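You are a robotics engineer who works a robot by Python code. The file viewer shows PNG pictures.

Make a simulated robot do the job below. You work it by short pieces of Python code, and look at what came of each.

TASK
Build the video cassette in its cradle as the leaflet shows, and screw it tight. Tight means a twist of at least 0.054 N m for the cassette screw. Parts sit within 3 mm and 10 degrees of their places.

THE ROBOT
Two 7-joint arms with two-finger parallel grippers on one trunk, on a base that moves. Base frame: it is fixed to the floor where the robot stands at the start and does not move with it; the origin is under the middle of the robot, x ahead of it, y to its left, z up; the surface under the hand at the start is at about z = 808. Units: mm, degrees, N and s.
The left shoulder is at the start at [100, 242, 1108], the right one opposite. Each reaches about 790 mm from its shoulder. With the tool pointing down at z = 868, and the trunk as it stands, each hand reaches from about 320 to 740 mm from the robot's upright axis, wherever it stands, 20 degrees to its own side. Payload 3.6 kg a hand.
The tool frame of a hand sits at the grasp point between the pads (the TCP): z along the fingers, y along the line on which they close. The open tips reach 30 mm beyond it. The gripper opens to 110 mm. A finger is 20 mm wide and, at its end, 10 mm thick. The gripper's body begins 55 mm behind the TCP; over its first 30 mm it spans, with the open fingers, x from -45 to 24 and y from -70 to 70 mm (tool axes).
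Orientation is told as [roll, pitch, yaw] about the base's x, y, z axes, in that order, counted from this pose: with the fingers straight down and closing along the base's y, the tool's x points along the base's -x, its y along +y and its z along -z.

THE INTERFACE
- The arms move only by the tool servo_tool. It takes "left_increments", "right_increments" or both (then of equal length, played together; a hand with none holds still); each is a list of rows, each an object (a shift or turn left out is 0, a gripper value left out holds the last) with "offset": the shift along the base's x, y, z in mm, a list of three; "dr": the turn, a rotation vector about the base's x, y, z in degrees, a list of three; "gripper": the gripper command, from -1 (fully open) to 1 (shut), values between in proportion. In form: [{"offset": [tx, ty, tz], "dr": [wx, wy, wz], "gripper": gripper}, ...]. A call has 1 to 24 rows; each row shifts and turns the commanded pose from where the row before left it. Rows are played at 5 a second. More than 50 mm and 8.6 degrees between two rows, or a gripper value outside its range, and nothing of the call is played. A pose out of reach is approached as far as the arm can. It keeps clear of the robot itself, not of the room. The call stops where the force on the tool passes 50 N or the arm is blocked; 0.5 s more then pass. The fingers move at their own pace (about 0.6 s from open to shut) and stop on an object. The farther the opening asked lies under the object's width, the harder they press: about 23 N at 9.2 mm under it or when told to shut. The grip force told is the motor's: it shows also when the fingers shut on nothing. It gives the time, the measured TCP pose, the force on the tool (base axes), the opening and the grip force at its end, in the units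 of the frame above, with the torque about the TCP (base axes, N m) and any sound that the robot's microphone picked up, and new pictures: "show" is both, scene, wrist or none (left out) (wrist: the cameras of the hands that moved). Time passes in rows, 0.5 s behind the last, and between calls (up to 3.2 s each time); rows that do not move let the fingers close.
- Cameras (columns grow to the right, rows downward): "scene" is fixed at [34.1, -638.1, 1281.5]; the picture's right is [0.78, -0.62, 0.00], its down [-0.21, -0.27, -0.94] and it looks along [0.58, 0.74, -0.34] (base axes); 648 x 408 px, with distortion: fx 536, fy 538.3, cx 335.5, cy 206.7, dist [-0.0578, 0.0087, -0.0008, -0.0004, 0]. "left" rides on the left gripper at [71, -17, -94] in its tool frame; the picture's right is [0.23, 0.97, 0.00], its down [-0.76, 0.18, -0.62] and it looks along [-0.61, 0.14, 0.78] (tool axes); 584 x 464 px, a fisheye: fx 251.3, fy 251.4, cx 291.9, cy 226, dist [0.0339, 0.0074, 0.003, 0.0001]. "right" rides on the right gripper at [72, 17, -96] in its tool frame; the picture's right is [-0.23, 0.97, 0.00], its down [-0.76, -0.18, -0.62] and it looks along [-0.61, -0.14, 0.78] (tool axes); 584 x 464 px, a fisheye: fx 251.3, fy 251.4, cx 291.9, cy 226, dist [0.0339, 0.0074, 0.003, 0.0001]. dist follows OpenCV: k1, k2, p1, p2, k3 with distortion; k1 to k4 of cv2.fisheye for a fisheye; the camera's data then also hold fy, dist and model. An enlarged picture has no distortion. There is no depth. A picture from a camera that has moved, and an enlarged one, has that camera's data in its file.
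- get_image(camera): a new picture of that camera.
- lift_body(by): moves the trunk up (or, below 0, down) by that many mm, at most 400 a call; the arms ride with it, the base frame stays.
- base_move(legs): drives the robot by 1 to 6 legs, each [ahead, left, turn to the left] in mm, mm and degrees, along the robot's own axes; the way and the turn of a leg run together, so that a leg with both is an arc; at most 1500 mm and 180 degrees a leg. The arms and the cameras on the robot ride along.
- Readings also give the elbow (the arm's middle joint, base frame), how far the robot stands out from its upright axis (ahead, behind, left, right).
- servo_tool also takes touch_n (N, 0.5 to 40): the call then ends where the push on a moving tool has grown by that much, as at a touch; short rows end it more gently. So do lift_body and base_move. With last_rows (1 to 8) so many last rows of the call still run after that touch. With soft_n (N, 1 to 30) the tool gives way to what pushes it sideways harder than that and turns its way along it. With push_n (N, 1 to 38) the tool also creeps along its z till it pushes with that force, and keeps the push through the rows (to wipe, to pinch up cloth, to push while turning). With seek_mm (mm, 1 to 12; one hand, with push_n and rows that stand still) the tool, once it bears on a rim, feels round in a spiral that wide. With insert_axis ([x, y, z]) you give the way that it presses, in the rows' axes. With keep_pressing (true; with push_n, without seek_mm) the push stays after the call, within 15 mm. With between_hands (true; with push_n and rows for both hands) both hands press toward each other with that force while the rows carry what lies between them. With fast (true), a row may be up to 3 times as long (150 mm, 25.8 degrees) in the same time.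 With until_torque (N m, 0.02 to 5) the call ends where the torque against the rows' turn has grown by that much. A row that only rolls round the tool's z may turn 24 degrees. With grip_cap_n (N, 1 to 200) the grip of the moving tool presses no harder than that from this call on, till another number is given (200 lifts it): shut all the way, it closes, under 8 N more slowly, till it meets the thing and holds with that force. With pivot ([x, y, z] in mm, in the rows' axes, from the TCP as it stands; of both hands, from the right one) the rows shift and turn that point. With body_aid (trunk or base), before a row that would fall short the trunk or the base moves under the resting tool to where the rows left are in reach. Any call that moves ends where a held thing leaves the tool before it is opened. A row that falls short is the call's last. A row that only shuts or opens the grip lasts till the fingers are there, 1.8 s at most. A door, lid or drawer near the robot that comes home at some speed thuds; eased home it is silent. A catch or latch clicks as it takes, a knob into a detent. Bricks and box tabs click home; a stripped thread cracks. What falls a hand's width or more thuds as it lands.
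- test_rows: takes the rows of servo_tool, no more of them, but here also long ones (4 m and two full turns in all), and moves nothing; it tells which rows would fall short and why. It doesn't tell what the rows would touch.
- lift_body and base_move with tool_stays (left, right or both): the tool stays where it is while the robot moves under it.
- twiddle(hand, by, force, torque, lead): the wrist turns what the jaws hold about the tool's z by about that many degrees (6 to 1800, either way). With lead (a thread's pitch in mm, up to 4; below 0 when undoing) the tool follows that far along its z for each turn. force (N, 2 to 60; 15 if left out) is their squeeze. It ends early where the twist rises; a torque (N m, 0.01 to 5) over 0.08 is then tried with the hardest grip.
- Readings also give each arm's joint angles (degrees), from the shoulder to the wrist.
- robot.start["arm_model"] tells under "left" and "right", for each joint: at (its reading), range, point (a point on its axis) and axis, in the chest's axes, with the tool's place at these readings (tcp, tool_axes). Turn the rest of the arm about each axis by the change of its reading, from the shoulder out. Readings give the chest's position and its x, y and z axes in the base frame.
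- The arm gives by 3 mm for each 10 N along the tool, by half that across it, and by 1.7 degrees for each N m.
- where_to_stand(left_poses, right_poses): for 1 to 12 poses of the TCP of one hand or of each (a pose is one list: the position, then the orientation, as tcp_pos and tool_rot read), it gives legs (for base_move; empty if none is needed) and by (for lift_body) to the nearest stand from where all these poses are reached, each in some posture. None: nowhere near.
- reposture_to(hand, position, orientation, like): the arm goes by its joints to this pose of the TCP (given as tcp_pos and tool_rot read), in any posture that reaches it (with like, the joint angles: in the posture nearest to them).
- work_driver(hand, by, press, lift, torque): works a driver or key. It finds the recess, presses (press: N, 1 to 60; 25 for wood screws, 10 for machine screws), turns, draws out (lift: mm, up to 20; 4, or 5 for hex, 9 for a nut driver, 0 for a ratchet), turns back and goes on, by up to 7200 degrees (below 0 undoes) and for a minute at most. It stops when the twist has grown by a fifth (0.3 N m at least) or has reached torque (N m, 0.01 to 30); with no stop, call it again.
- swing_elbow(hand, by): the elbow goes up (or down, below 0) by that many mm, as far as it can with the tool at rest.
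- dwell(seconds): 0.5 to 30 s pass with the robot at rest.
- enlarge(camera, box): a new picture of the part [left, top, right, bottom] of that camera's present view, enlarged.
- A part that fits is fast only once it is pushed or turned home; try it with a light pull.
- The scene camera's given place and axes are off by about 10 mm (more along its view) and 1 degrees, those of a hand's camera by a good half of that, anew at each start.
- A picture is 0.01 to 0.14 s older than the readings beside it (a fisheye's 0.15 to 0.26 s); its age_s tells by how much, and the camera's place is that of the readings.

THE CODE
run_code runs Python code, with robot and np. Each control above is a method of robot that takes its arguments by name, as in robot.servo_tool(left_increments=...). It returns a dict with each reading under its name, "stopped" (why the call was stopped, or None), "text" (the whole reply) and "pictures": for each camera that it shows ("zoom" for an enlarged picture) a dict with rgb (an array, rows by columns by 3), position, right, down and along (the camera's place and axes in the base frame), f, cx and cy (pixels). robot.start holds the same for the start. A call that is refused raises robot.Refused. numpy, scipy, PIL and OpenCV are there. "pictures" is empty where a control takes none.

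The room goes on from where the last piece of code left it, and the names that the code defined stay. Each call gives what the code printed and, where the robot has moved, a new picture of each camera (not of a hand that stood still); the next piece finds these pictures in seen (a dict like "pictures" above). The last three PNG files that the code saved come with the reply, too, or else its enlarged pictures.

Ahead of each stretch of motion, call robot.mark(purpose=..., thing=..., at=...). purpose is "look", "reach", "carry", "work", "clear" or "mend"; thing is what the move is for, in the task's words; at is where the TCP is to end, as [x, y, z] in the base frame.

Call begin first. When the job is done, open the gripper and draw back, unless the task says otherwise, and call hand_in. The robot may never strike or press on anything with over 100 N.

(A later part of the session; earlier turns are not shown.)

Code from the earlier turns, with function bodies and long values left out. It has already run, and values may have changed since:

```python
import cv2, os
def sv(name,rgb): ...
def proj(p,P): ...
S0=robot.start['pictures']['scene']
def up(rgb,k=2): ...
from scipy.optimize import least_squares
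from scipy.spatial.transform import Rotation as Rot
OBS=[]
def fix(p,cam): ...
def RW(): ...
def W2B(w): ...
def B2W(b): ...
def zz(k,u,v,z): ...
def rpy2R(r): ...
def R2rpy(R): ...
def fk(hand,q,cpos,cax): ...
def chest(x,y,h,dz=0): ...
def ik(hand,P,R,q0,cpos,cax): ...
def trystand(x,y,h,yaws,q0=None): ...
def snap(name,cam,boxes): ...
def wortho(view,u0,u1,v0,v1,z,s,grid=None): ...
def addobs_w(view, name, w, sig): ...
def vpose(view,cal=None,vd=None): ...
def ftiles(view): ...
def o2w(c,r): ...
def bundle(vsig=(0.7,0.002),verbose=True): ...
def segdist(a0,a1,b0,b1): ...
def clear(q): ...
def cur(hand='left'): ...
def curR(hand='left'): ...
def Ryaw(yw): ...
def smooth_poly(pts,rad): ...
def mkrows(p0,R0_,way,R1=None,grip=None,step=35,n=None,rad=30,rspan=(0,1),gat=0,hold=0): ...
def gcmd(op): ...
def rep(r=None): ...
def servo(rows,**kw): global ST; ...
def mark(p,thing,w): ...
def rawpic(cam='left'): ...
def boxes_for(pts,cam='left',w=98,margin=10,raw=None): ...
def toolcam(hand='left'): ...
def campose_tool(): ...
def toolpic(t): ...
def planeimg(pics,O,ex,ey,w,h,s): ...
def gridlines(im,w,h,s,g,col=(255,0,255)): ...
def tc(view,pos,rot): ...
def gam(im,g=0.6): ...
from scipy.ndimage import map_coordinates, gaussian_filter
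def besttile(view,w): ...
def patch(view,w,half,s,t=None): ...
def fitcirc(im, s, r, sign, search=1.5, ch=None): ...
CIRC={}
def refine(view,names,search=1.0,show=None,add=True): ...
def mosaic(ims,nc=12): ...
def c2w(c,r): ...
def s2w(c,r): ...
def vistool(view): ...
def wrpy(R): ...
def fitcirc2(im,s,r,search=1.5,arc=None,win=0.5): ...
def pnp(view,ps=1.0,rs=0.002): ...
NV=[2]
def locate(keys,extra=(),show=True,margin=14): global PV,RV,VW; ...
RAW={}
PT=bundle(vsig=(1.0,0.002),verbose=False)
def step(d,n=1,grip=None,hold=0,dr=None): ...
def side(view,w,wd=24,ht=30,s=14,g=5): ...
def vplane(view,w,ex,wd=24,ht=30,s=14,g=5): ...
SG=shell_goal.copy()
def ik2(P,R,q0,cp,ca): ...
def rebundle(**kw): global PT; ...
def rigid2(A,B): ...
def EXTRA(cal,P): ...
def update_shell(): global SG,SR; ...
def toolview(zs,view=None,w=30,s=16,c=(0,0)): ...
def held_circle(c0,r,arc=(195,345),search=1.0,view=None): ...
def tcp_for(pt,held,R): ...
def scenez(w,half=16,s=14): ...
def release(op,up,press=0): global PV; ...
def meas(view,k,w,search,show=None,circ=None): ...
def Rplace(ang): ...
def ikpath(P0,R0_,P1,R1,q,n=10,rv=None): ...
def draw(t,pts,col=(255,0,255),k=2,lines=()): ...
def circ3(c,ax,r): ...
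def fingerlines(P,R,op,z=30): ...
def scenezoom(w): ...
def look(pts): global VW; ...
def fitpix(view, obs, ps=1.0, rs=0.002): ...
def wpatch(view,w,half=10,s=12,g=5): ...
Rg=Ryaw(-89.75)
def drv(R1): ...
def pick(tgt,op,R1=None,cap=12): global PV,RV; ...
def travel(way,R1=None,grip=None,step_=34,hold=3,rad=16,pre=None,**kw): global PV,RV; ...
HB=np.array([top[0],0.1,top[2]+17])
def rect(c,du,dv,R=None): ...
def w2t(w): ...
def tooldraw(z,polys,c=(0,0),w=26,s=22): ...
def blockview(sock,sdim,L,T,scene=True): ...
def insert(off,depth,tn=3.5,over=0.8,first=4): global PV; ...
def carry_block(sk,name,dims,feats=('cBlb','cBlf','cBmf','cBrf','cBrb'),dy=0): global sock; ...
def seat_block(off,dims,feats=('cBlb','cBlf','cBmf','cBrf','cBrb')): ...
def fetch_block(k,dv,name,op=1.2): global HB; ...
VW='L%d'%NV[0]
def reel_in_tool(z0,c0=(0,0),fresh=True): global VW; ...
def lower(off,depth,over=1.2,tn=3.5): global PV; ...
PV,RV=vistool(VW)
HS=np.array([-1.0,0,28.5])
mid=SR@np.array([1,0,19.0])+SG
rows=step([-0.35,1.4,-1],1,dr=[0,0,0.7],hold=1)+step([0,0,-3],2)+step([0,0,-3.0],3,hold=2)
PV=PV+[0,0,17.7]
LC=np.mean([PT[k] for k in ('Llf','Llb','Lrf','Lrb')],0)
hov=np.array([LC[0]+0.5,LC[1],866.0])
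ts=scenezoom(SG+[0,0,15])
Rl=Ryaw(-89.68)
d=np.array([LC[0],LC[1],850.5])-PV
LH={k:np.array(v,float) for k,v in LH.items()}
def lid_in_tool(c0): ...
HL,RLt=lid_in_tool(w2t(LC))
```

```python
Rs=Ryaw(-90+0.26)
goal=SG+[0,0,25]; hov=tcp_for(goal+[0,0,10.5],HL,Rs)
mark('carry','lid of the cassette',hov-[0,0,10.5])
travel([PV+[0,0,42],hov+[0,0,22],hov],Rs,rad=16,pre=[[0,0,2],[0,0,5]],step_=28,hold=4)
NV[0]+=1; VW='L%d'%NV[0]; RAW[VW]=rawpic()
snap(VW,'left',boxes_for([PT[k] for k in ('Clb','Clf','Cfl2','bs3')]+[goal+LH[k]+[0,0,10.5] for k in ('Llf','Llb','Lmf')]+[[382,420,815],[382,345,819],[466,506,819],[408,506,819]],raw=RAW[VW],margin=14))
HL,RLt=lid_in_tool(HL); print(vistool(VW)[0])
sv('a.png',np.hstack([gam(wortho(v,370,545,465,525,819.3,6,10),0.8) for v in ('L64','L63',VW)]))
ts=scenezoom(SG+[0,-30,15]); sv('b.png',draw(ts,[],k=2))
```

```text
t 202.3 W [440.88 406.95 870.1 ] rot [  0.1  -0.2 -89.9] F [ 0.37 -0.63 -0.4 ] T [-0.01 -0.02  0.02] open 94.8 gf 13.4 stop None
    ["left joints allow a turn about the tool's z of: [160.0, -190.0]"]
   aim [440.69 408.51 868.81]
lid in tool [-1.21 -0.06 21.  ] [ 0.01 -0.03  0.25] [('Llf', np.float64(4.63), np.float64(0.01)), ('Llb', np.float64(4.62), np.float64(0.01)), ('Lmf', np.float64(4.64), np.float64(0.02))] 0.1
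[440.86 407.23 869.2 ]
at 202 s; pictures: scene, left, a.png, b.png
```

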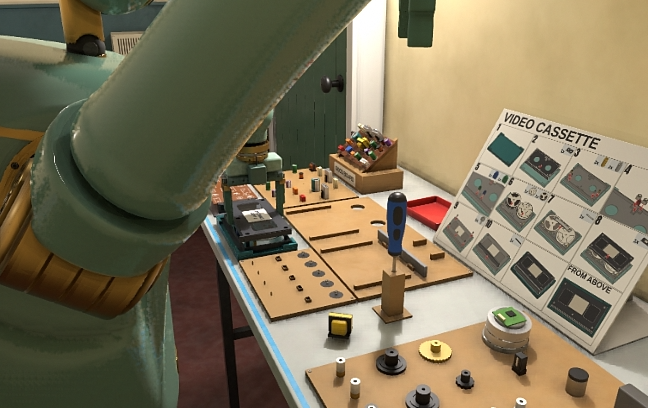

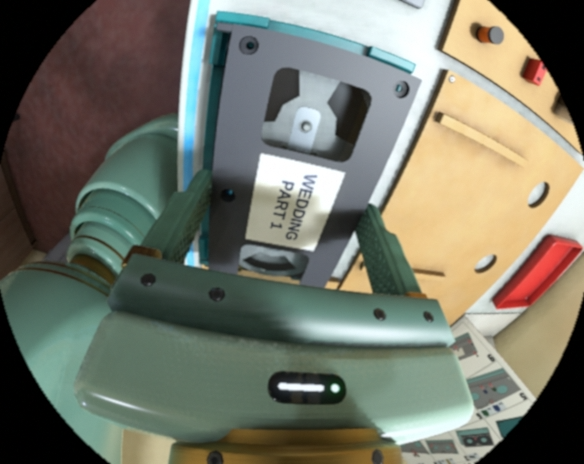

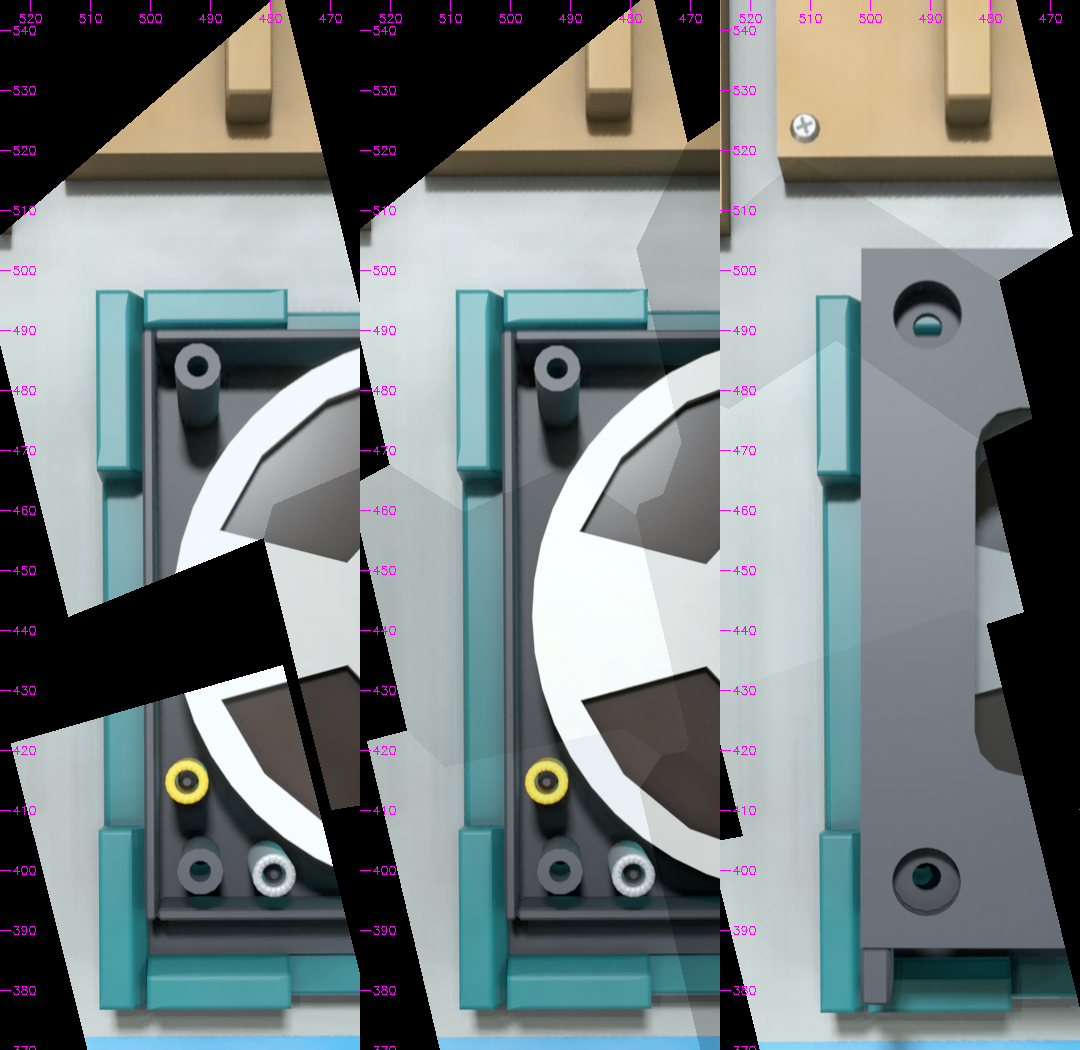

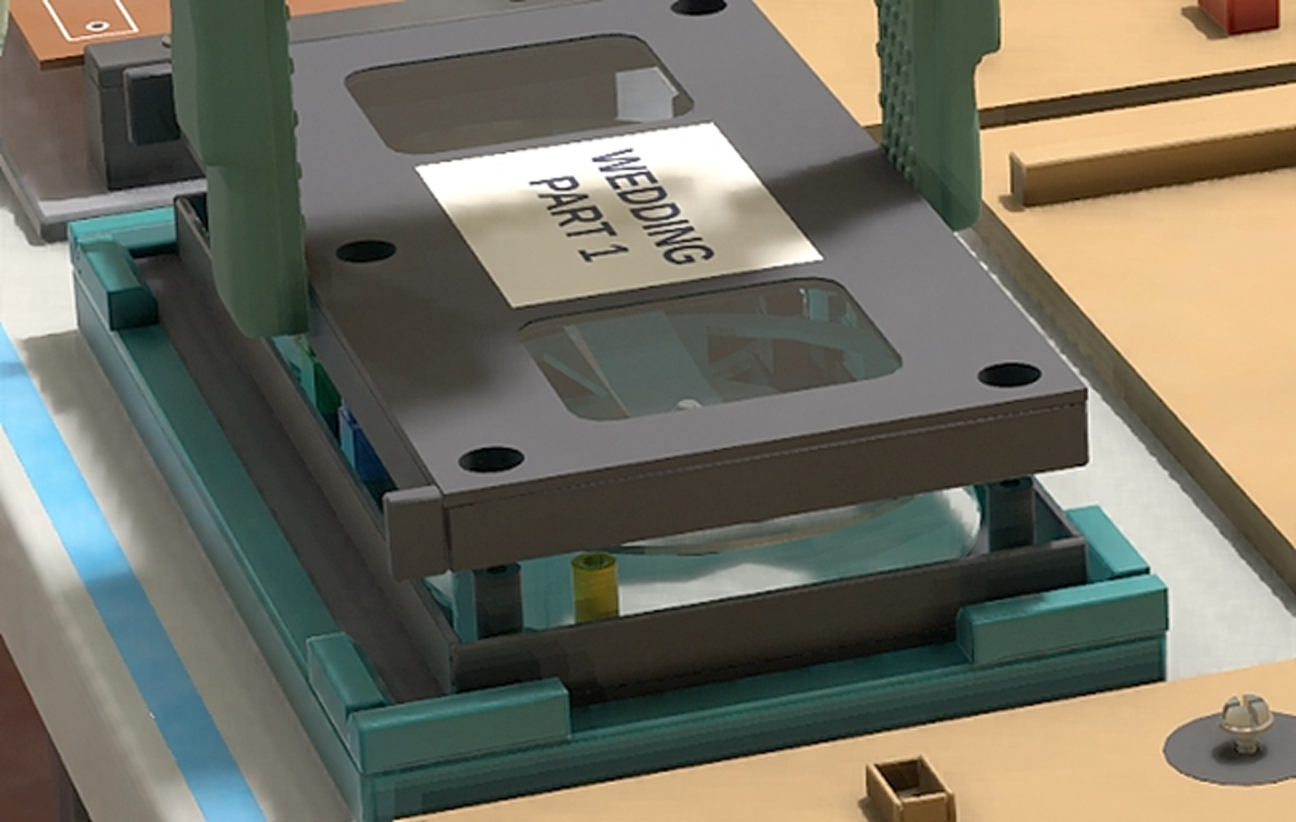

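```python
def match(ref,view,w,half=5,s=12,search=2.0):
    a=patch(ref,np.array(w,float),half,s); b=patch(view,np.array(w,float),half+search,s)
    if a is None or b is None or (a.sum(2)==0).mean()>0.01: return None
    def g(im):
        x=gaussian_filter(np.sqrt(im.astype(np.float32)+4),(1.2,1.2,0)); gy,gx=np.gradient(x,axis=(0,1)); return np.sqrt(np.sqrt((gx**2+gy**2).sum(2))).astype(np.float32)
    m=cv2.matchTemplate(g(b),g(a),cv2.TM_CCOEFF_NORMED); _,sc,_,(x,y)=cv2.minMaxLoc(m)
    if not(0<x<m.shape[1]-1 and 0<y<m.shape[0]-1): return None
    fx=x+0.5*(m[y,x-1]-m[y,x+1])/(m[y,x-1]-2*m[y,x]+m[y,x+1]); fy=y+0.5*(m[y-1,x]-m[y+1,x])/(m[y-1,x]-2*m[y,x]+m[y+1,x])
    return np.array(w,float)+[-(fy/s-search),-(fx/s-search),0],sc
CR={'k1':[496.6,508.9,819.3],'k2':[466.8,508.8,819.3],'k3':[406.9,508.4,819.3],'k4':[376.9,508.3,819.3],'k5':[376.9,476.7,819.3],'k6':[377.5,336.8,819.3]}
def loc_cradle(view,ref='L63',half=2.6):
    for k,w in CR.items():
        PT[k]=np.array(w); m=match(ref,view,w,half=half)
        print(k,None if m is None else (m[0]-w,round(m[1],2)),end='; ')
        if m is not None and m[1]>0.6: addobs_w(view,k,m[0],0.0007)
    print(pnp(view)); OBS[:]=[o for o in OBS if o[1] not in CR]; return vistool(view)
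PV,RV=loc_cradle(VW); print(PV,wrpy(RV))
def lidpt(k): return PV+B2W(RV@(HL+RLt@np.array([LH[k][1],LH[k][0],0])))
NS=[4]
def snapscene(ws):
    NS[0]+=1; n='S%d'%NS[0]; f=fix(S0,'scene')
    snap(n,'scene',[[u-48,v-30,u+48,v+30] for u,v in proj(f,W2B(np.array(ws,float)))]); return n
sn=snapscene([SG+[0,-30,20]]); sh=[]
for k in LH:
    p=lidpt(k); m=meas(sn,k,p,1.5,sh,circ=(4.55,1)); print(k,'lid',p,'boss-lid',PT['cB'+k[1:]]-p,'scene-lid',None if m is None else m-p)
sv('m.png',mosaic(sh,5))
```

```text
k1 (array([-0.91, -0.02,  0.  ]), 0.99); k2 (array([-0.8 , -0.05,  0.  ]), 0.98); k3 (array([-0.65, -0.11,  0.  ]), 0.98); k4 (array([-0.52, -0.16,  0.  ]), 0.99); k5 (array([-0.63, -0.05,  0.  ]), 0.64); k6 (array([-0.22,  0.56,  0.  ]), 0.86); {'k1': 0.1, 'k2': 0.2, 'k3': 0.1, 'k4': 0.4, 'k5': 1.0, 'k6': 0.7}
[441.42 407.3  869.75] [  0.14  -0.11 -89.91]
Llf lid [403.15 490.65 848.45] boss-lid [ -1.38   0.98 -16.62] scene-lid None
Llb lid [480.15 490.44 848.63] boss-lid [ -1.37   1.58 -16.81] scene-lid [-0.89  0.39  0.  ]
Lmf lid [404.42 406.15 848.66] boss-lid [ -0.76   0.99 -16.81] scene-lid [-0.6   0.63  0.  ]
Lrf lid [402.68 321.66 848.86] boss-lid [ -0.14   0.94 -17.06] scene-lid [-0.37  1.3   0.  ]
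Lrb lid [479.68 321.44 849.04] boss-lid [ -0.17   1.58 -17.24] scene-lid None
at 202 s; pictures: m.png
```

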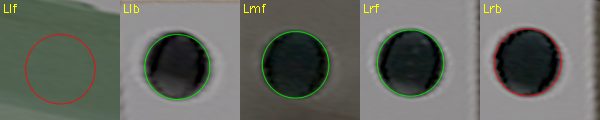

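```python
rows=step([-0.7,1.15,-1.5],1,dr=W2B([-0.1,0.1,0.42]),hold=1)+step([0,0,-5],2)+step([0,0,-2.5],2,hold=3)
servo(rows,touch_n=3.0)
def lidcheck(ref='L63'):
    global VW,PV,RV,HL,RLt
    NV[0]+=1; VW='L%d'%NV[0]; RAW[VW]=rawpic()
    snap(VW,'left',boxes_for([PT[k] for k in CR]+[goal+LH[k] for k in ('Llf','Llb','Lmf')],raw=RAW[VW],margin=14))
    HL,RLt=lid_in_tool(HL); PV,RV=loc_cradle(VW,ref); print(PV,wrpy(RV))
    for k in LH: p=lidpt(k); print(k,'boss-lid',PT['cB'+k[1:]]-p)
    ims=[]
    for k in ('Llf','Llb','Lmf'):
        b=PT['cB'+k[1:]]; im=gam(patch(VW,b,7,24),0.45).copy(); cv2.circle(im,(168*16,168*16),int(1.55*24*16),(0,255,0),1,cv2.LINE_AA,4); ims.append(im)
    sv('a.png',np.hstack(ims)); ts=scenezoom(SG+[0,-30,15]); sv('b.png',draw(ts,[],k=2)[330:,250:1250])
lidcheck()
```

```text
t 204.3 W [438.86 407.96 861.7 ] rot [  0.2  -0.2 -89.4] F [-0.21  0.77 -0.3 ] T [-0.01  0.01  0.  ] open 94.8 gf 14.0 stop None
    ["left joints allow a turn about the tool's z of: [160.0, -190.0]"]
lid in tool [-1.22 -0.03 21.  ] [-0.01 -0.06  0.24] [('Llf', np.float64(4.64), np.float64(0.01)), ('Llb', np.float64(4.62), np.float64(0.01)), ('Lmf', np.float64(4.65), np.float64(0.02))] 0.3
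k1 (array([-0.83,  0.9 ,  0.  ]), 0.99); k2 (array([-0.78,  0.86,  0.  ]), 0.97); k3 (array([-0.64,  0.74,  0.  ]), 0.98); k4 (array([-0.58,  0.67,  0.  ]), 0.99); k5 (array([-0.48,  0.77,  0.  ]), 0.95); k6 (array([-0.2 ,  1.28,  0.  ]), 0.96); {'k1': 0.1, 'k2': 0.2, 'k3': 0.1, 'k4': 0.3, 'k5': 0.2, 'k6': 0.2}
[440.09 408.97 860.25] [  0.05  -0.13 -89.41]
Llf boss-lid [ 0.7  -0.33 -7.1 ]
Llb boss-lid [ 0.71 -0.42 -7.19]
Lmf boss-lid [ 0.57 -0.33 -7.37]
Lrf boss-lid [ 0.43 -0.36 -7.7 ]
Lrb boss-lid [ 0.4  -0.42 -7.78]
at 204 s; pictures: scene, left, a.png, b.png
```

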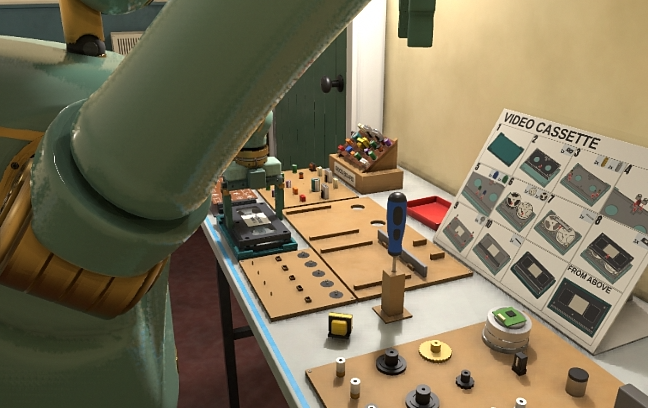

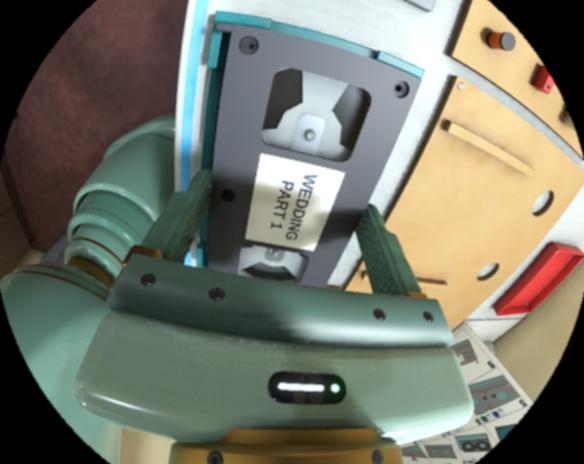

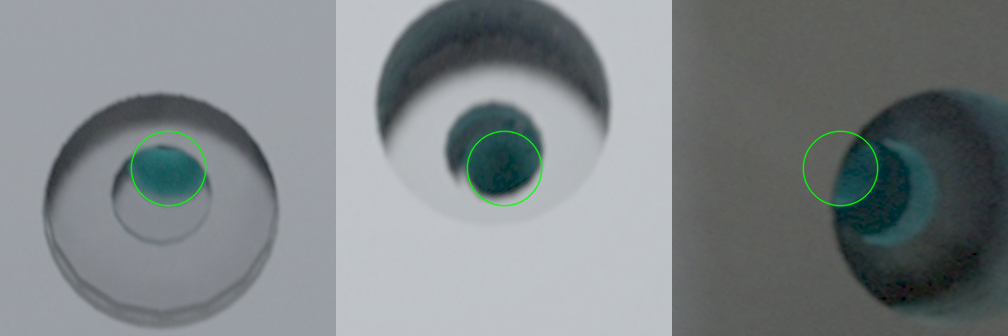

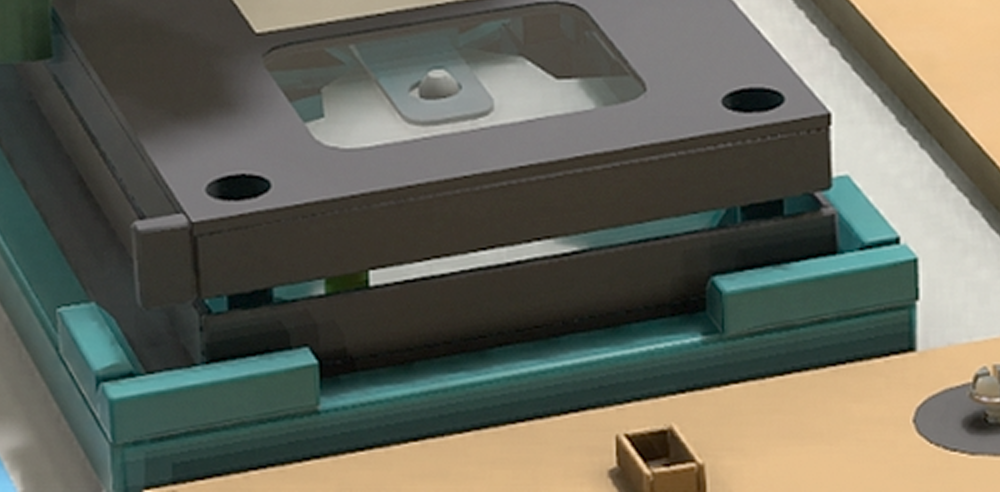

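```python
rows=step([0.5,-0.35,0],1,hold=2)+step([0,0,-3.8],4,hold=2)
servo(rows,touch_n=4.0)
lidcheck()
```

```text
t 206.5 W [439.91 407.52 858.8 ] rot [  0.2  -0.2 -89.4] F [-0.32  0.02 -0.4 ] T [-0.01 -0.    0.02] open 94.8 gf 13.6 stop stopped in row 8 (left hand): the force on the tool changed by as much as was asked; the commanded pose now lies on the row's line, as far along as the tool got
    ["left joints allow a turn about the tool's z of: [160.0, -190.0]", "stopped in row 8 (left hand): the force on the tool changed by as much as was asked; the commanded pose now lies on the row's line, as far along as the tool got"]
lid in tool [-1.21 -0.06 20.91] [-0.07  0.13  0.24] [('Llf', np.float64(4.65), np.float64(0.01)), ('Llb', np.float64(4.63), np.float64(0.01)), ('Lmf', np.float64(4.63), np.float64(0.02))] 0.6
k1 (array([-0.72, -0.28,  0.  ]), 0.98); k2 (array([-0.69, -0.31,  0.  ]), 0.98); k3 (array([-0.68, -0.44,  0.  ]), 0.98); k4 None; k5 (array([-0.5 , -0.44,  0.  ]), 0.97); k6 (array([-0.25, -0.24,  0.  ]), 0.95); {'k1': 0.1, 'k2': 0.1, 'k3': 0.6, 'k5': 0.3, 'k6': 0.2}
[441.08 407.88 858.42] [  0.05  -0.1  -89.4 ]
Llf boss-lid [-0.26  0.74 -5.65]
Llb boss-lid [-0.25  0.65 -5.82]
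Lmf boss-lid [-0.39  0.74 -5.59]
Lrf boss-lid [-0.54  0.71 -5.59]
Lrb boss-lid [-0.56  0.65 -5.76]
at 206 s; pictures: scene, a.png, b.png
```

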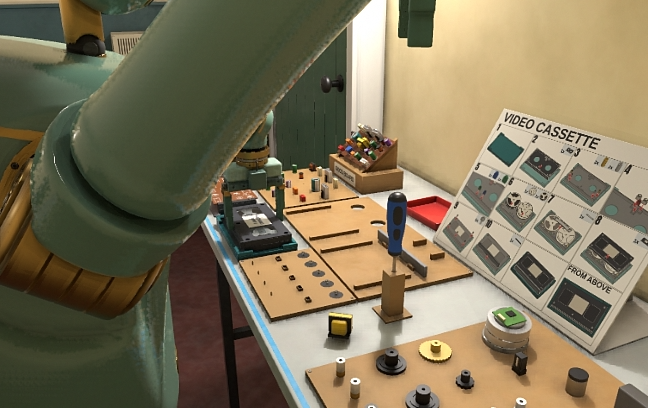

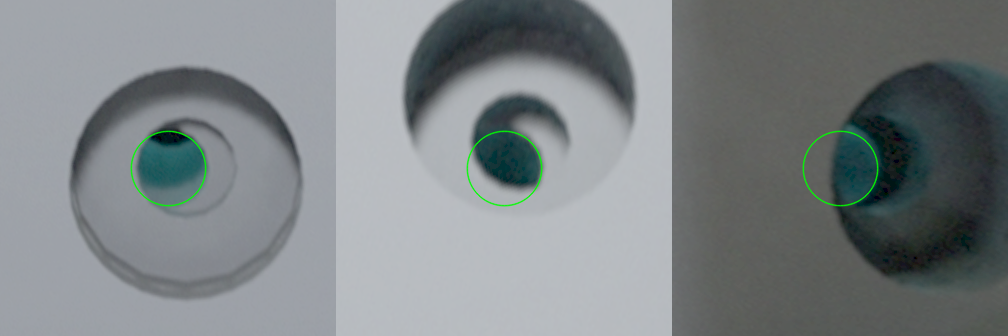

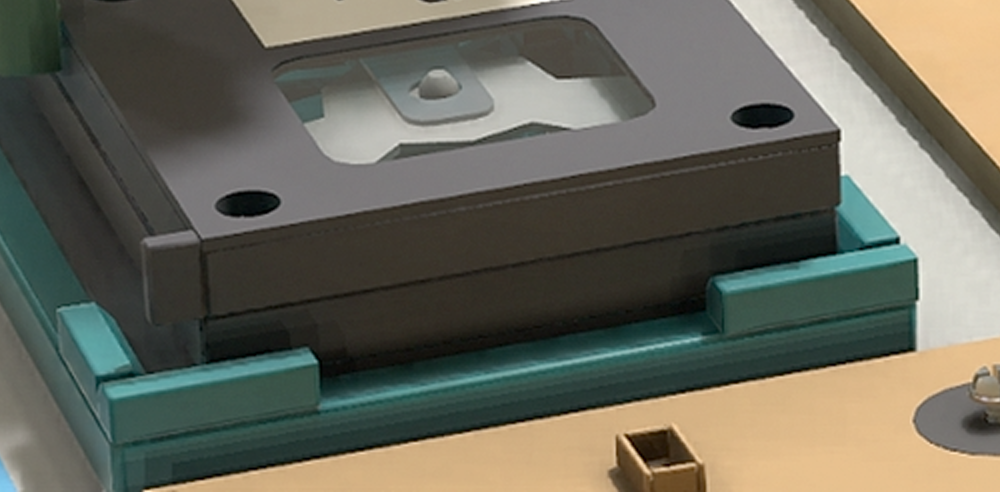

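```python
servo(step([-0.15,0.3,0.1],1,hold=4))
lidcheck()
```

```text
t 207.5 W [438.88 407.86 858.9 ] rot [  0.2  -0.2 -89.4] F [-0.73  0.43 -0.9 ] T [ 0.    0.03 -0.02] open 94.8 gf 13.7 stop None
    ["left joints allow a turn about the tool's z of: [160.0, -190.0]"]
lid in tool [-1.21 -0.05 20.91] [-0.06  0.11  0.24] [('Llf', np.float64(4.65), np.float64(0.01)), ('Llb', np.float64(4.63), np.float64(0.01)), ('Lmf', np.float64(4.63), np.float64(0.02))] 0.5
k1 (array([-1.39, -0.35,  0.  ]), 0.99); k2 (array([-1.28, -0.34,  0.  ]), 0.97); k3 (array([-0.96, -0.45,  0.  ]), 0.97); k4 (array([-0.77, -0.49,  0.  ]), 0.99); k5 (array([-0.64, -0.27,  0.  ]), 0.97); k6 (array([-0.48,  0.94,  0.  ]), 0.96); {'k1': 0.4, 'k2': 0.4, 'k3': 0.4, 'k4': 0.4, 'k5': 0.4, 'k6': 0.5}
[440.53 408.33 858.85] [  0.13  -0.08 -89.41]
Llf boss-lid [ 0.24  0.29 -6.03]
Llb boss-lid [ 0.26  0.2  -6.3 ]
Lmf boss-lid [ 0.12  0.28 -5.98]
Lrf boss-lid [-0.02  0.25 -5.98]
Lrb boss-lid [-0.05  0.2  -6.24]
at 208 s; pictures: scene, a.png, b.png
```

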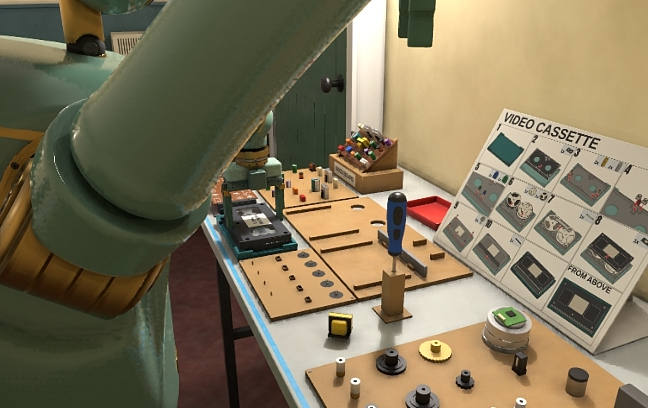

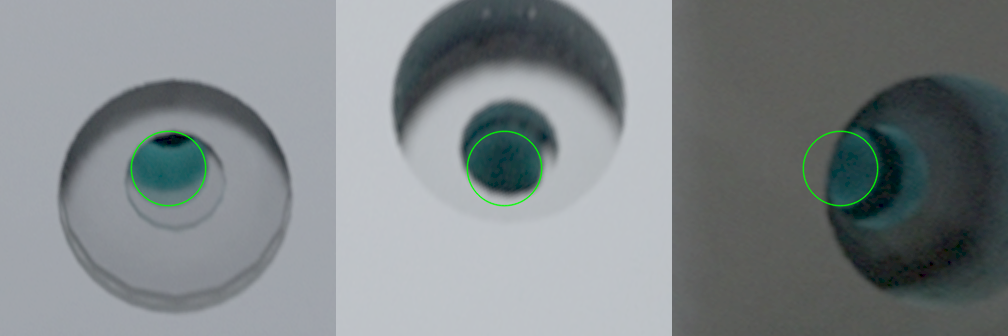

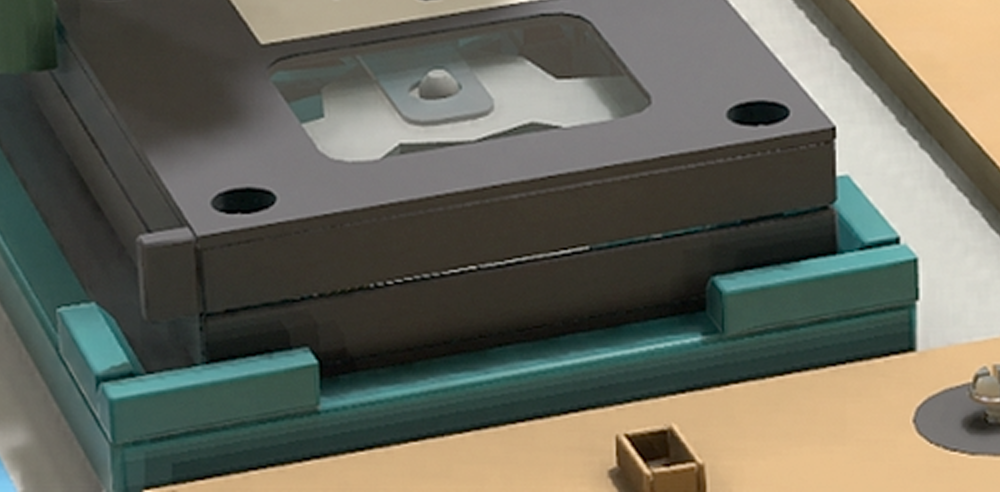

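```python
for k in LH: PT['t'+k]=lidpt(k)*[1,1,0]+[0,0,SG[2]+25.1]; CIRC['t'+k]=(4.6,1)
mark('clear','lid of the cassette',PV+[0,0,18])
servo(step([0,0,-0.2],1)+[{'gripper':gcmd(103)}]+step([0,0,5],1)+step([0,0,14],1)); PV=PV+[0,0,18.8]
NV[0]+=1
hov=np.array([PT['d1'][0]+0.5,PT['d1'][1],851.0])
mark('reach','first screw',hov-[0,0,10.7])
travel([PV+[2,-8,8],hov+[0,12,34],hov],Rg,grip=gcmd(15),gat=0,rad=14,step_=26)
locate(['d1','d2','d3'],extra=[PT['tLrf'],PT['tLrb'],PT['tLmf']])
sn=snapscene([SG+[0,-30,20]]); sh=[]
for k in LH:
    m=meas(VW,'t'+k,PT['t'+k],1.5,sh); print(k,None if m is None else m-PT['t'+k])
sv('m.png',mosaic(sh,5))
sv('a.png',np.hstack([wpatch(VW,PT['d1']*[1,1,0]+[0,0,z],8,30,2) for z in (812.8,815.9)]))
ts=scenezoom(SG+[0,-30,15]); sv('b.png',draw(ts,[],k=2)[200:,100:1250])
```

```text
t 209.0 W [439.15 409.18 877.6 ] rot [  0.2  -0.2 -89.4] F [0.07 0.12 0.6 ] T [ 0.02  0.01 -0.01] open 102.7 gf 0.0 stop None
    ["left joints allow a turn about the tool's z of: [180.0, -190.0]"]
t 211.8 W [495.73 271.6  849.4 ] rot [  0.1  -0.2 -89.7] F [ 0.35 -0.53  0.  ] T [ 0.    0.03 -0.02] open 14.8 gf 0.1 stop None
    ["left joints allow a turn about the tool's z of: [200.0, -160.0]"]
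   aim [497.81 272.65 851.  ]
L72 vis [497.01 273.13 849.16] [  0.01  -0.15 -89.62] | reading-vis [-1.28 -1.53  0.24] | cam corr [-0.67  1.04 -0.23] [0.03 0.02 0.01] {'d1': 0.3, 'd2': 0.2}
Llf None
Llb None
Lmf None
Lrf [0.28 0.62 0.  ]
Lrb [-0.57  0.56  0.  ]
at 212 s; pictures: scene, left, m.png, a.png, b.png
```

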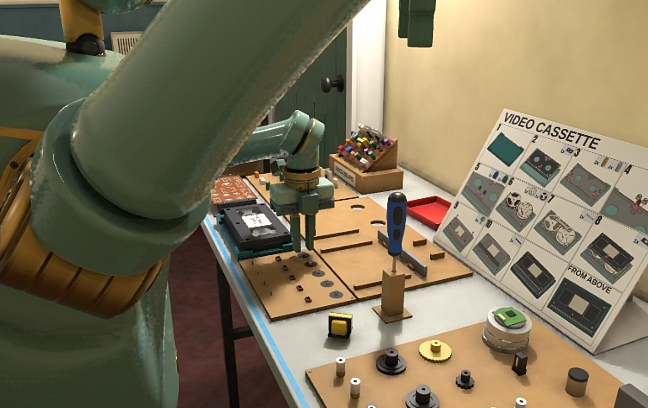

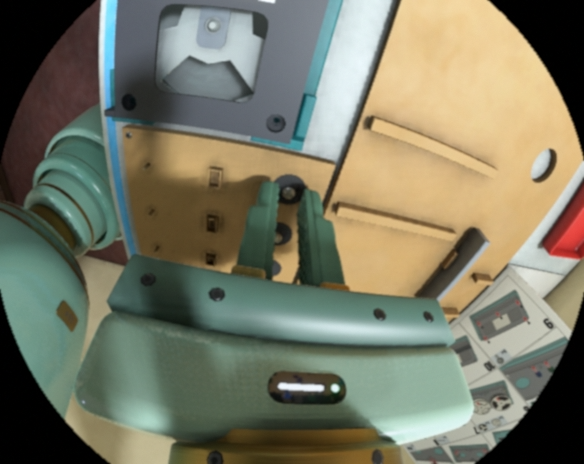

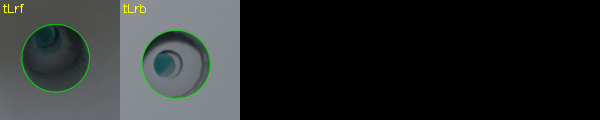

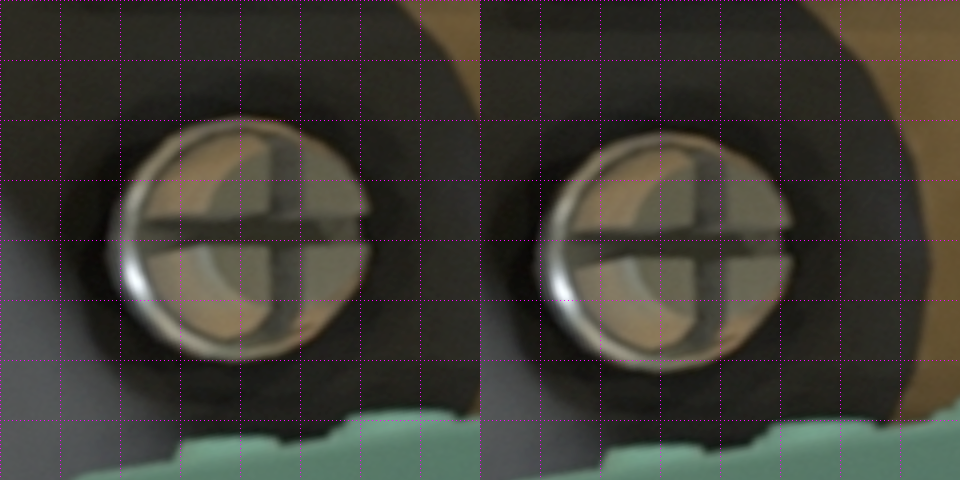

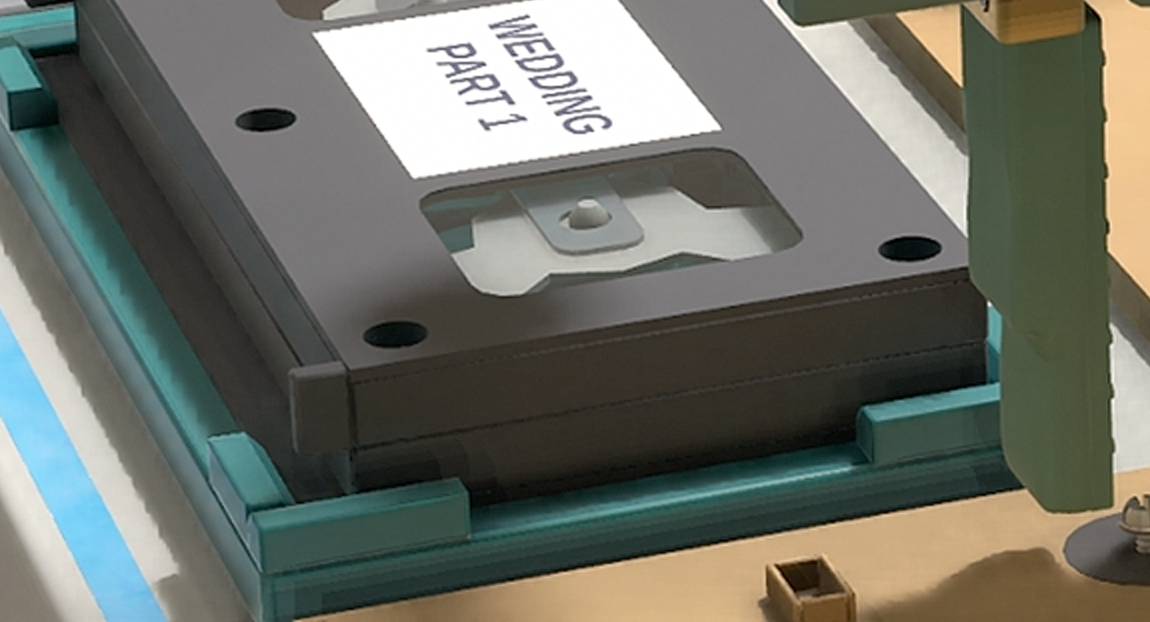

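```python
for k in ('tLrf','tLrb'): addobs_w(VW,k,meas(VW,k,PT[k],1.5),0.0012)
print(pnp(VW)); PV,RV=vistool(VW); print(PV,wrpy(RV))
def pick_screw(dk,feats):
    global PV,HB
    S=PT[dk]*[1,1,0]+[0,0,812.45]
    d=S+[0,0,-2.3+30]-PV; print('pick move',d); assert np.abs(d[:2]).max()<3.5
    dl=d[:2]-0.25*np.sign(d[:2])*(np.abs(d[:2])>0.3)
    servo(step([dl[0],dl[1],d[2]*0.3],1)+step([0,0,d[2]*0.45],1)+step([0,0,d[2]*0.25],1,hold=2)+[{'gripper':gcmd(3.5)}]+step([0,0,0],2),grip_cap_n=9)
    locate(feats,extra=[S],show=False)
    c=w2t(S); print('flange in tool',c); return c
HF=pick_screw('d1',['d1','d2','tLrf','tLrb'])
def ringt(c,r): t=np.linspace(0,2*np.pi,50); return np.array(c)+r*np.stack([np.cos(t),np.sin(t),0*t],1)
sv('a.png',np.hstack([tooldraw(HF[2],[(ringt(HF,4),(0,255,0))],w=22,s=26),scenez(PT['d1']+[0,0,6],half=13,s=22)]))
```

```text
{'d1': 2.0, 'd2': 0.3, 'tLrf': 1.5, 'tLrb': 3.0}
[497.21 272.72 848.96] [ -0.17   0.05 -89.62]
pick move [ 0.11 -0.07 -8.81]
t 214.1 W [497.57 272.09 843.8 ] rot [  0.   -0.2 -89.7] F [-0.3   0.34  0.8 ] T [-0.01  0.01  0.01] open 6.8 gf 18.9 stop None
    ["left joints allow a turn about the tool's z of: [200.0, -160.0]"]
L73 vis [497.76 271.99 842.59] [ -0.08  -0.18 -89.61] | reading-vis [-0.19  0.09  1.21] | cam corr [ 0.88 -0.18  0.9 ] [-0.02 -0.02 -0.04] {'tLrf': 0.2, 'tLrb': 0.2}
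flange in tool [ 0.76 -0.4  30.14]
at 214 s; pictures: scene, left, a.png
```

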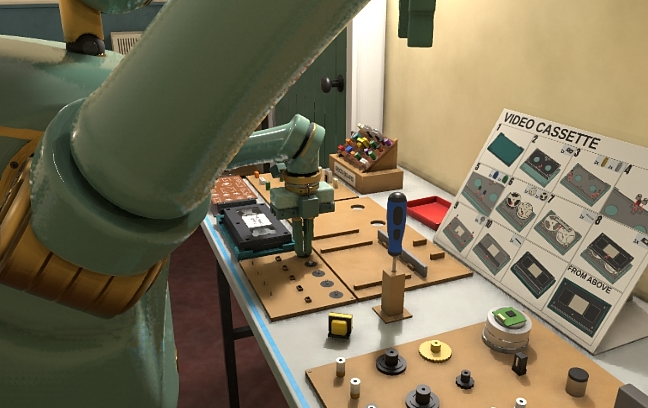

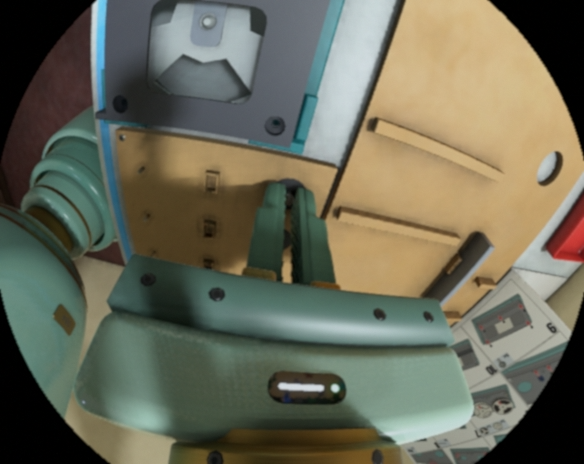

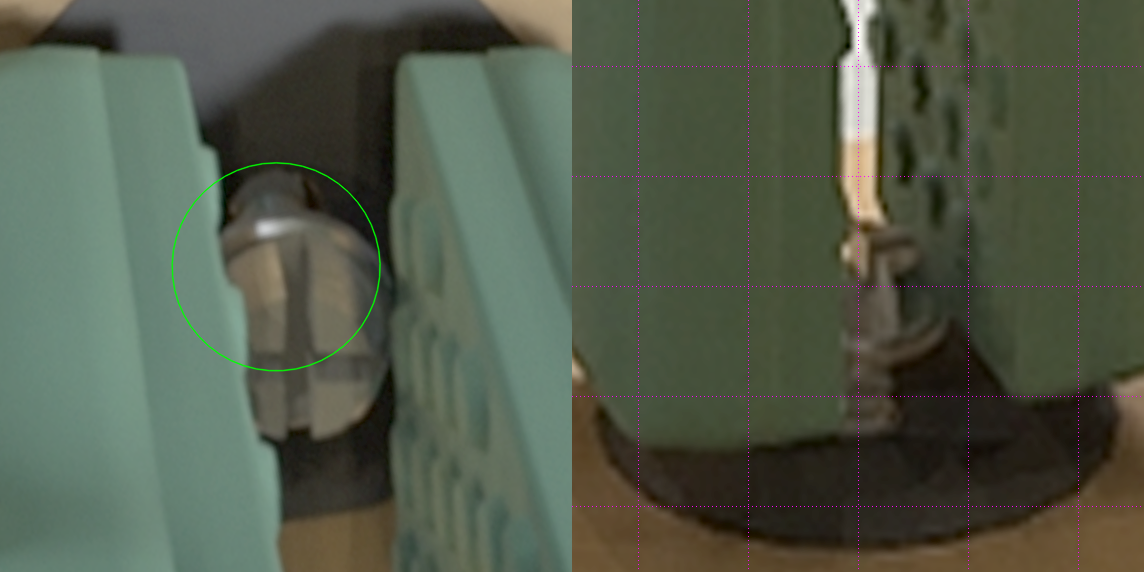

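```python
ST=robot.dwell(seconds=0.5); rep()
locate(['tLrf','tLrb'],extra=[PT['d1']+[0,0,4],PT['Crb'],[530,335,816],[530,485,816]],show=False)
sn=snapscene([PT['d1']+[0,0,10]])
ts=besttile(sn,PT['d1']+[0,0,10])
ims=[draw(ts,[],k=3,lines=fingerlines(np.array([497.5,272.6,z]),RV,7+1.3,z=28.6))[450:900,750:1250] for z in (840.5,842.5)]
sv('a.png',np.hstack(ims))
sv('b.png',tooldraw(28.4,[(ringt([0,0,28.4],4),(0,255,0))],w=22,s=26))
```

```text
t 214.6 W [497.57 272.09 843.8 ] rot [  0.   -0.2 -89.7] F [ 0.13 -0.9  -0.7 ] T [0.01 0.   0.  ] open 6.8 gf 18.8 stop None
L74 vis [497.83 271.96 842.66] [ -0.08  -0.18 -89.63] | reading-vis [-0.26  0.13  1.14] | cam corr [ 0.96 -0.2   0.95] [-0.02 -0.02 -0.05] {'tLrf': 0.2, 'tLrb': 0.2}
at 215 s; pictures: scene, a.png, b.png
```

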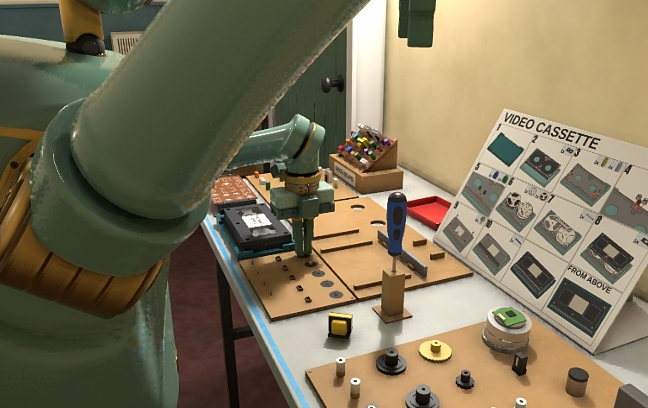

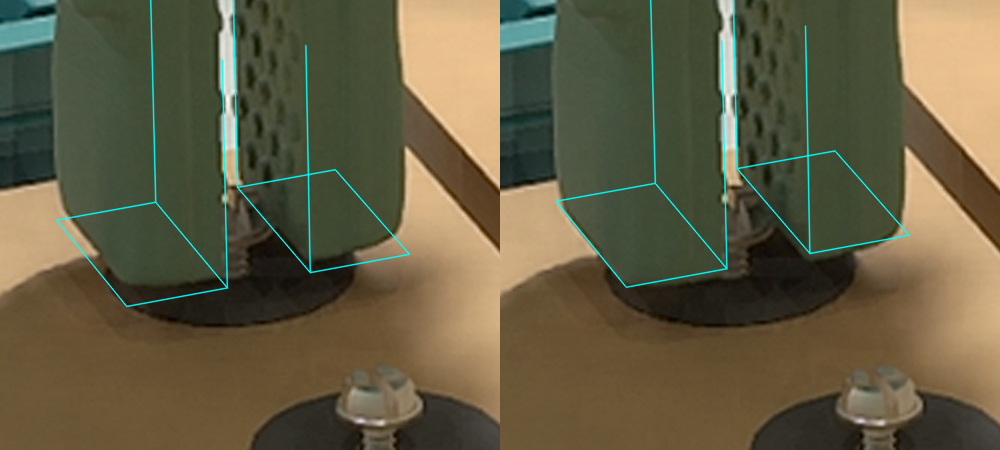

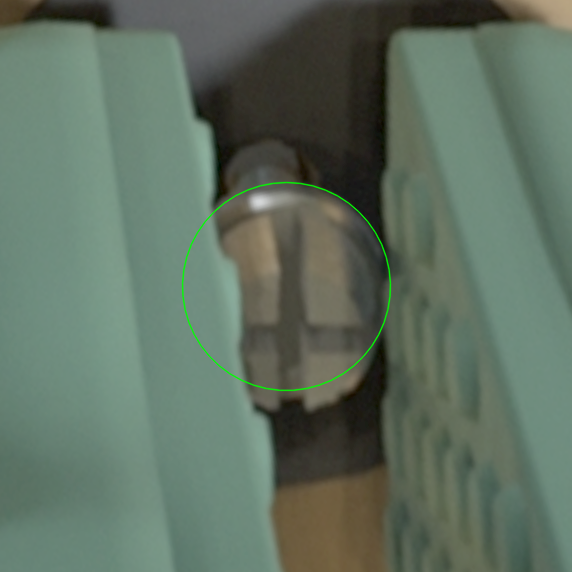

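```python
mark('mend','first screw',[497.4,272.6,840])
servo([{'gripper':gcmd(11.5)}]+step([-0.1,0,-0.7],1,hold=1)+[{'gripper':1.0}]+step([0,0,0],3),grip_cap_n=7)
locate(['tLrf','tLrb'],extra=[PT['d1']+[0,0,4]],show=False)
sn=snapscene([PT['d1']+[0,0,10]])
ts=besttile(sn,PT['d1']+[0,0,10])
i1=draw(ts,[],k=3,lines=fingerlines(np.array([497.5,272.6,840]),RV,7.7+1.3,z=28.6))[400:972,750:1250]
sv('a.png',np.hstack([i1,tooldraw(27.5,[(ringt([0,0,27.5],4),(0,255,0))],w=22,s=26)]))
```

```text
t 216.6 W [496.79 272.3  841.9 ] rot [ -0.1   0.1 -89.8] F [ 0.12 -0.07 -0.4 ] T [ 0.05  0.   -0.02] open 6.8 gf 17.3 stop None
    ["left joints allow a turn about the tool's z of: [200.0, -160.0]"]
L75 vis [498.55 272.57 841.41] [ -0.04   0.13 -89.62] | reading-vis [-1.76 -0.27  0.49] | cam corr [ 0.45 -0.83 -0.72] [-0.02 -0.02  0.  ] {'tLrf': 0.1, 'tLrb': 0.1}
at 217 s; pictures: scene, a.png
```

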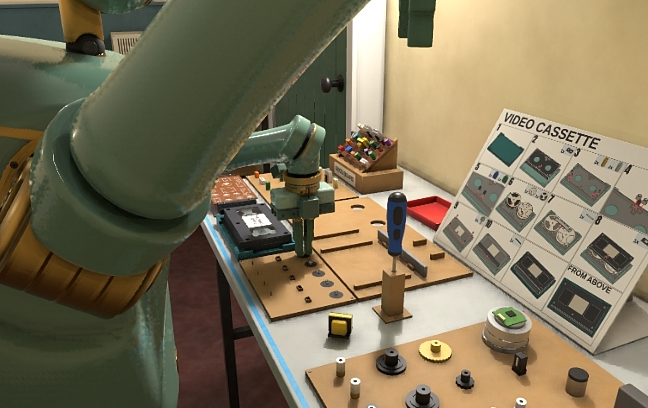

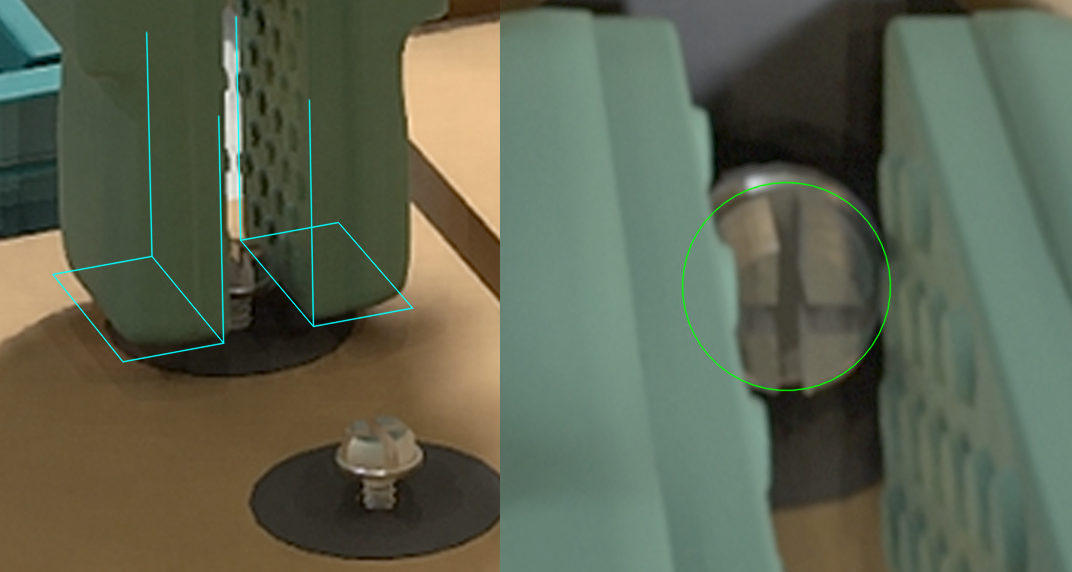

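```python
ims=[]
for v in ('L74','L75'):
    t=besttile(v,PT['d1']+[0,0,4]); ims.append(gam(up(t['rgb'],3)[640:1150,650:1150],0.5))
a=gam(up(besttile(sn,PT['d1']+[0,0,10])['rgb'],8),0.55); b=gam(up(besttile('S%d'%(NS[0]-1),PT['d1']+[0,0,10])['rgb'],8),0.55)
sv('a.png',np.vstack([np.hstack(ims),np.hstack([b[1600:2100,2400:2900],a[1600:2100,2400:2900]])]))
print(ST['text'])
```

```text
time: 216.6
left_tcp_pos: [550.1, 135.4, 841.9]
left_tool_rot: [-0.1, 0.1, -104.7]
left_ft_force: [0.1, -0.1, -0.4]
left_mean force: [-0.33, 0.19, 0.47]
left_torque: [0.05, -0.01, -0.02]
left_opening: 6.8
left_finger_force: 17.3
left_joint angles: [53.3, 50.9, -47.5, 120.9, 114.2, -132.5, 14.3]
left_elbow: [431.8, 391.0, 972.8]
right_tcp_pos: [415.9, -258.1, 1259.8]
right_tool_rot: [0.1, 0.1, -40.2]
right_ft_force: [1.0, 0.3, -0.1]
right_mean force: [0.02, 0.02, -0.09]
right_torque: [0.02, -0.03, 0.03]
right_opening: 110.2
right_finger_force: 0.1
right_joint angles: [157.2, 33.2, -100.8, 92.2, -95.3, 137.9, -144.6]
right_elbow: [222.9, -441.5, 1344.2]
left joints allow a turn about the tool's z of: [200.0, -160.0]
trunk travel left (down, up): [-235.0, 529.0]
robot x, y, heading: [69.1, -6.6, -14.6]
stands out: [488.0, 327.0, 546.0, 459.0]
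chest position: [143.8, -18.9, 1122.3]
chest axes: [[0.9456, -0.2467, -0.2121], [0.2524, 0.9676, 0.0], [0.2052, -0.0535, 0.9772]]
at 217 s; pictures: a.png
```

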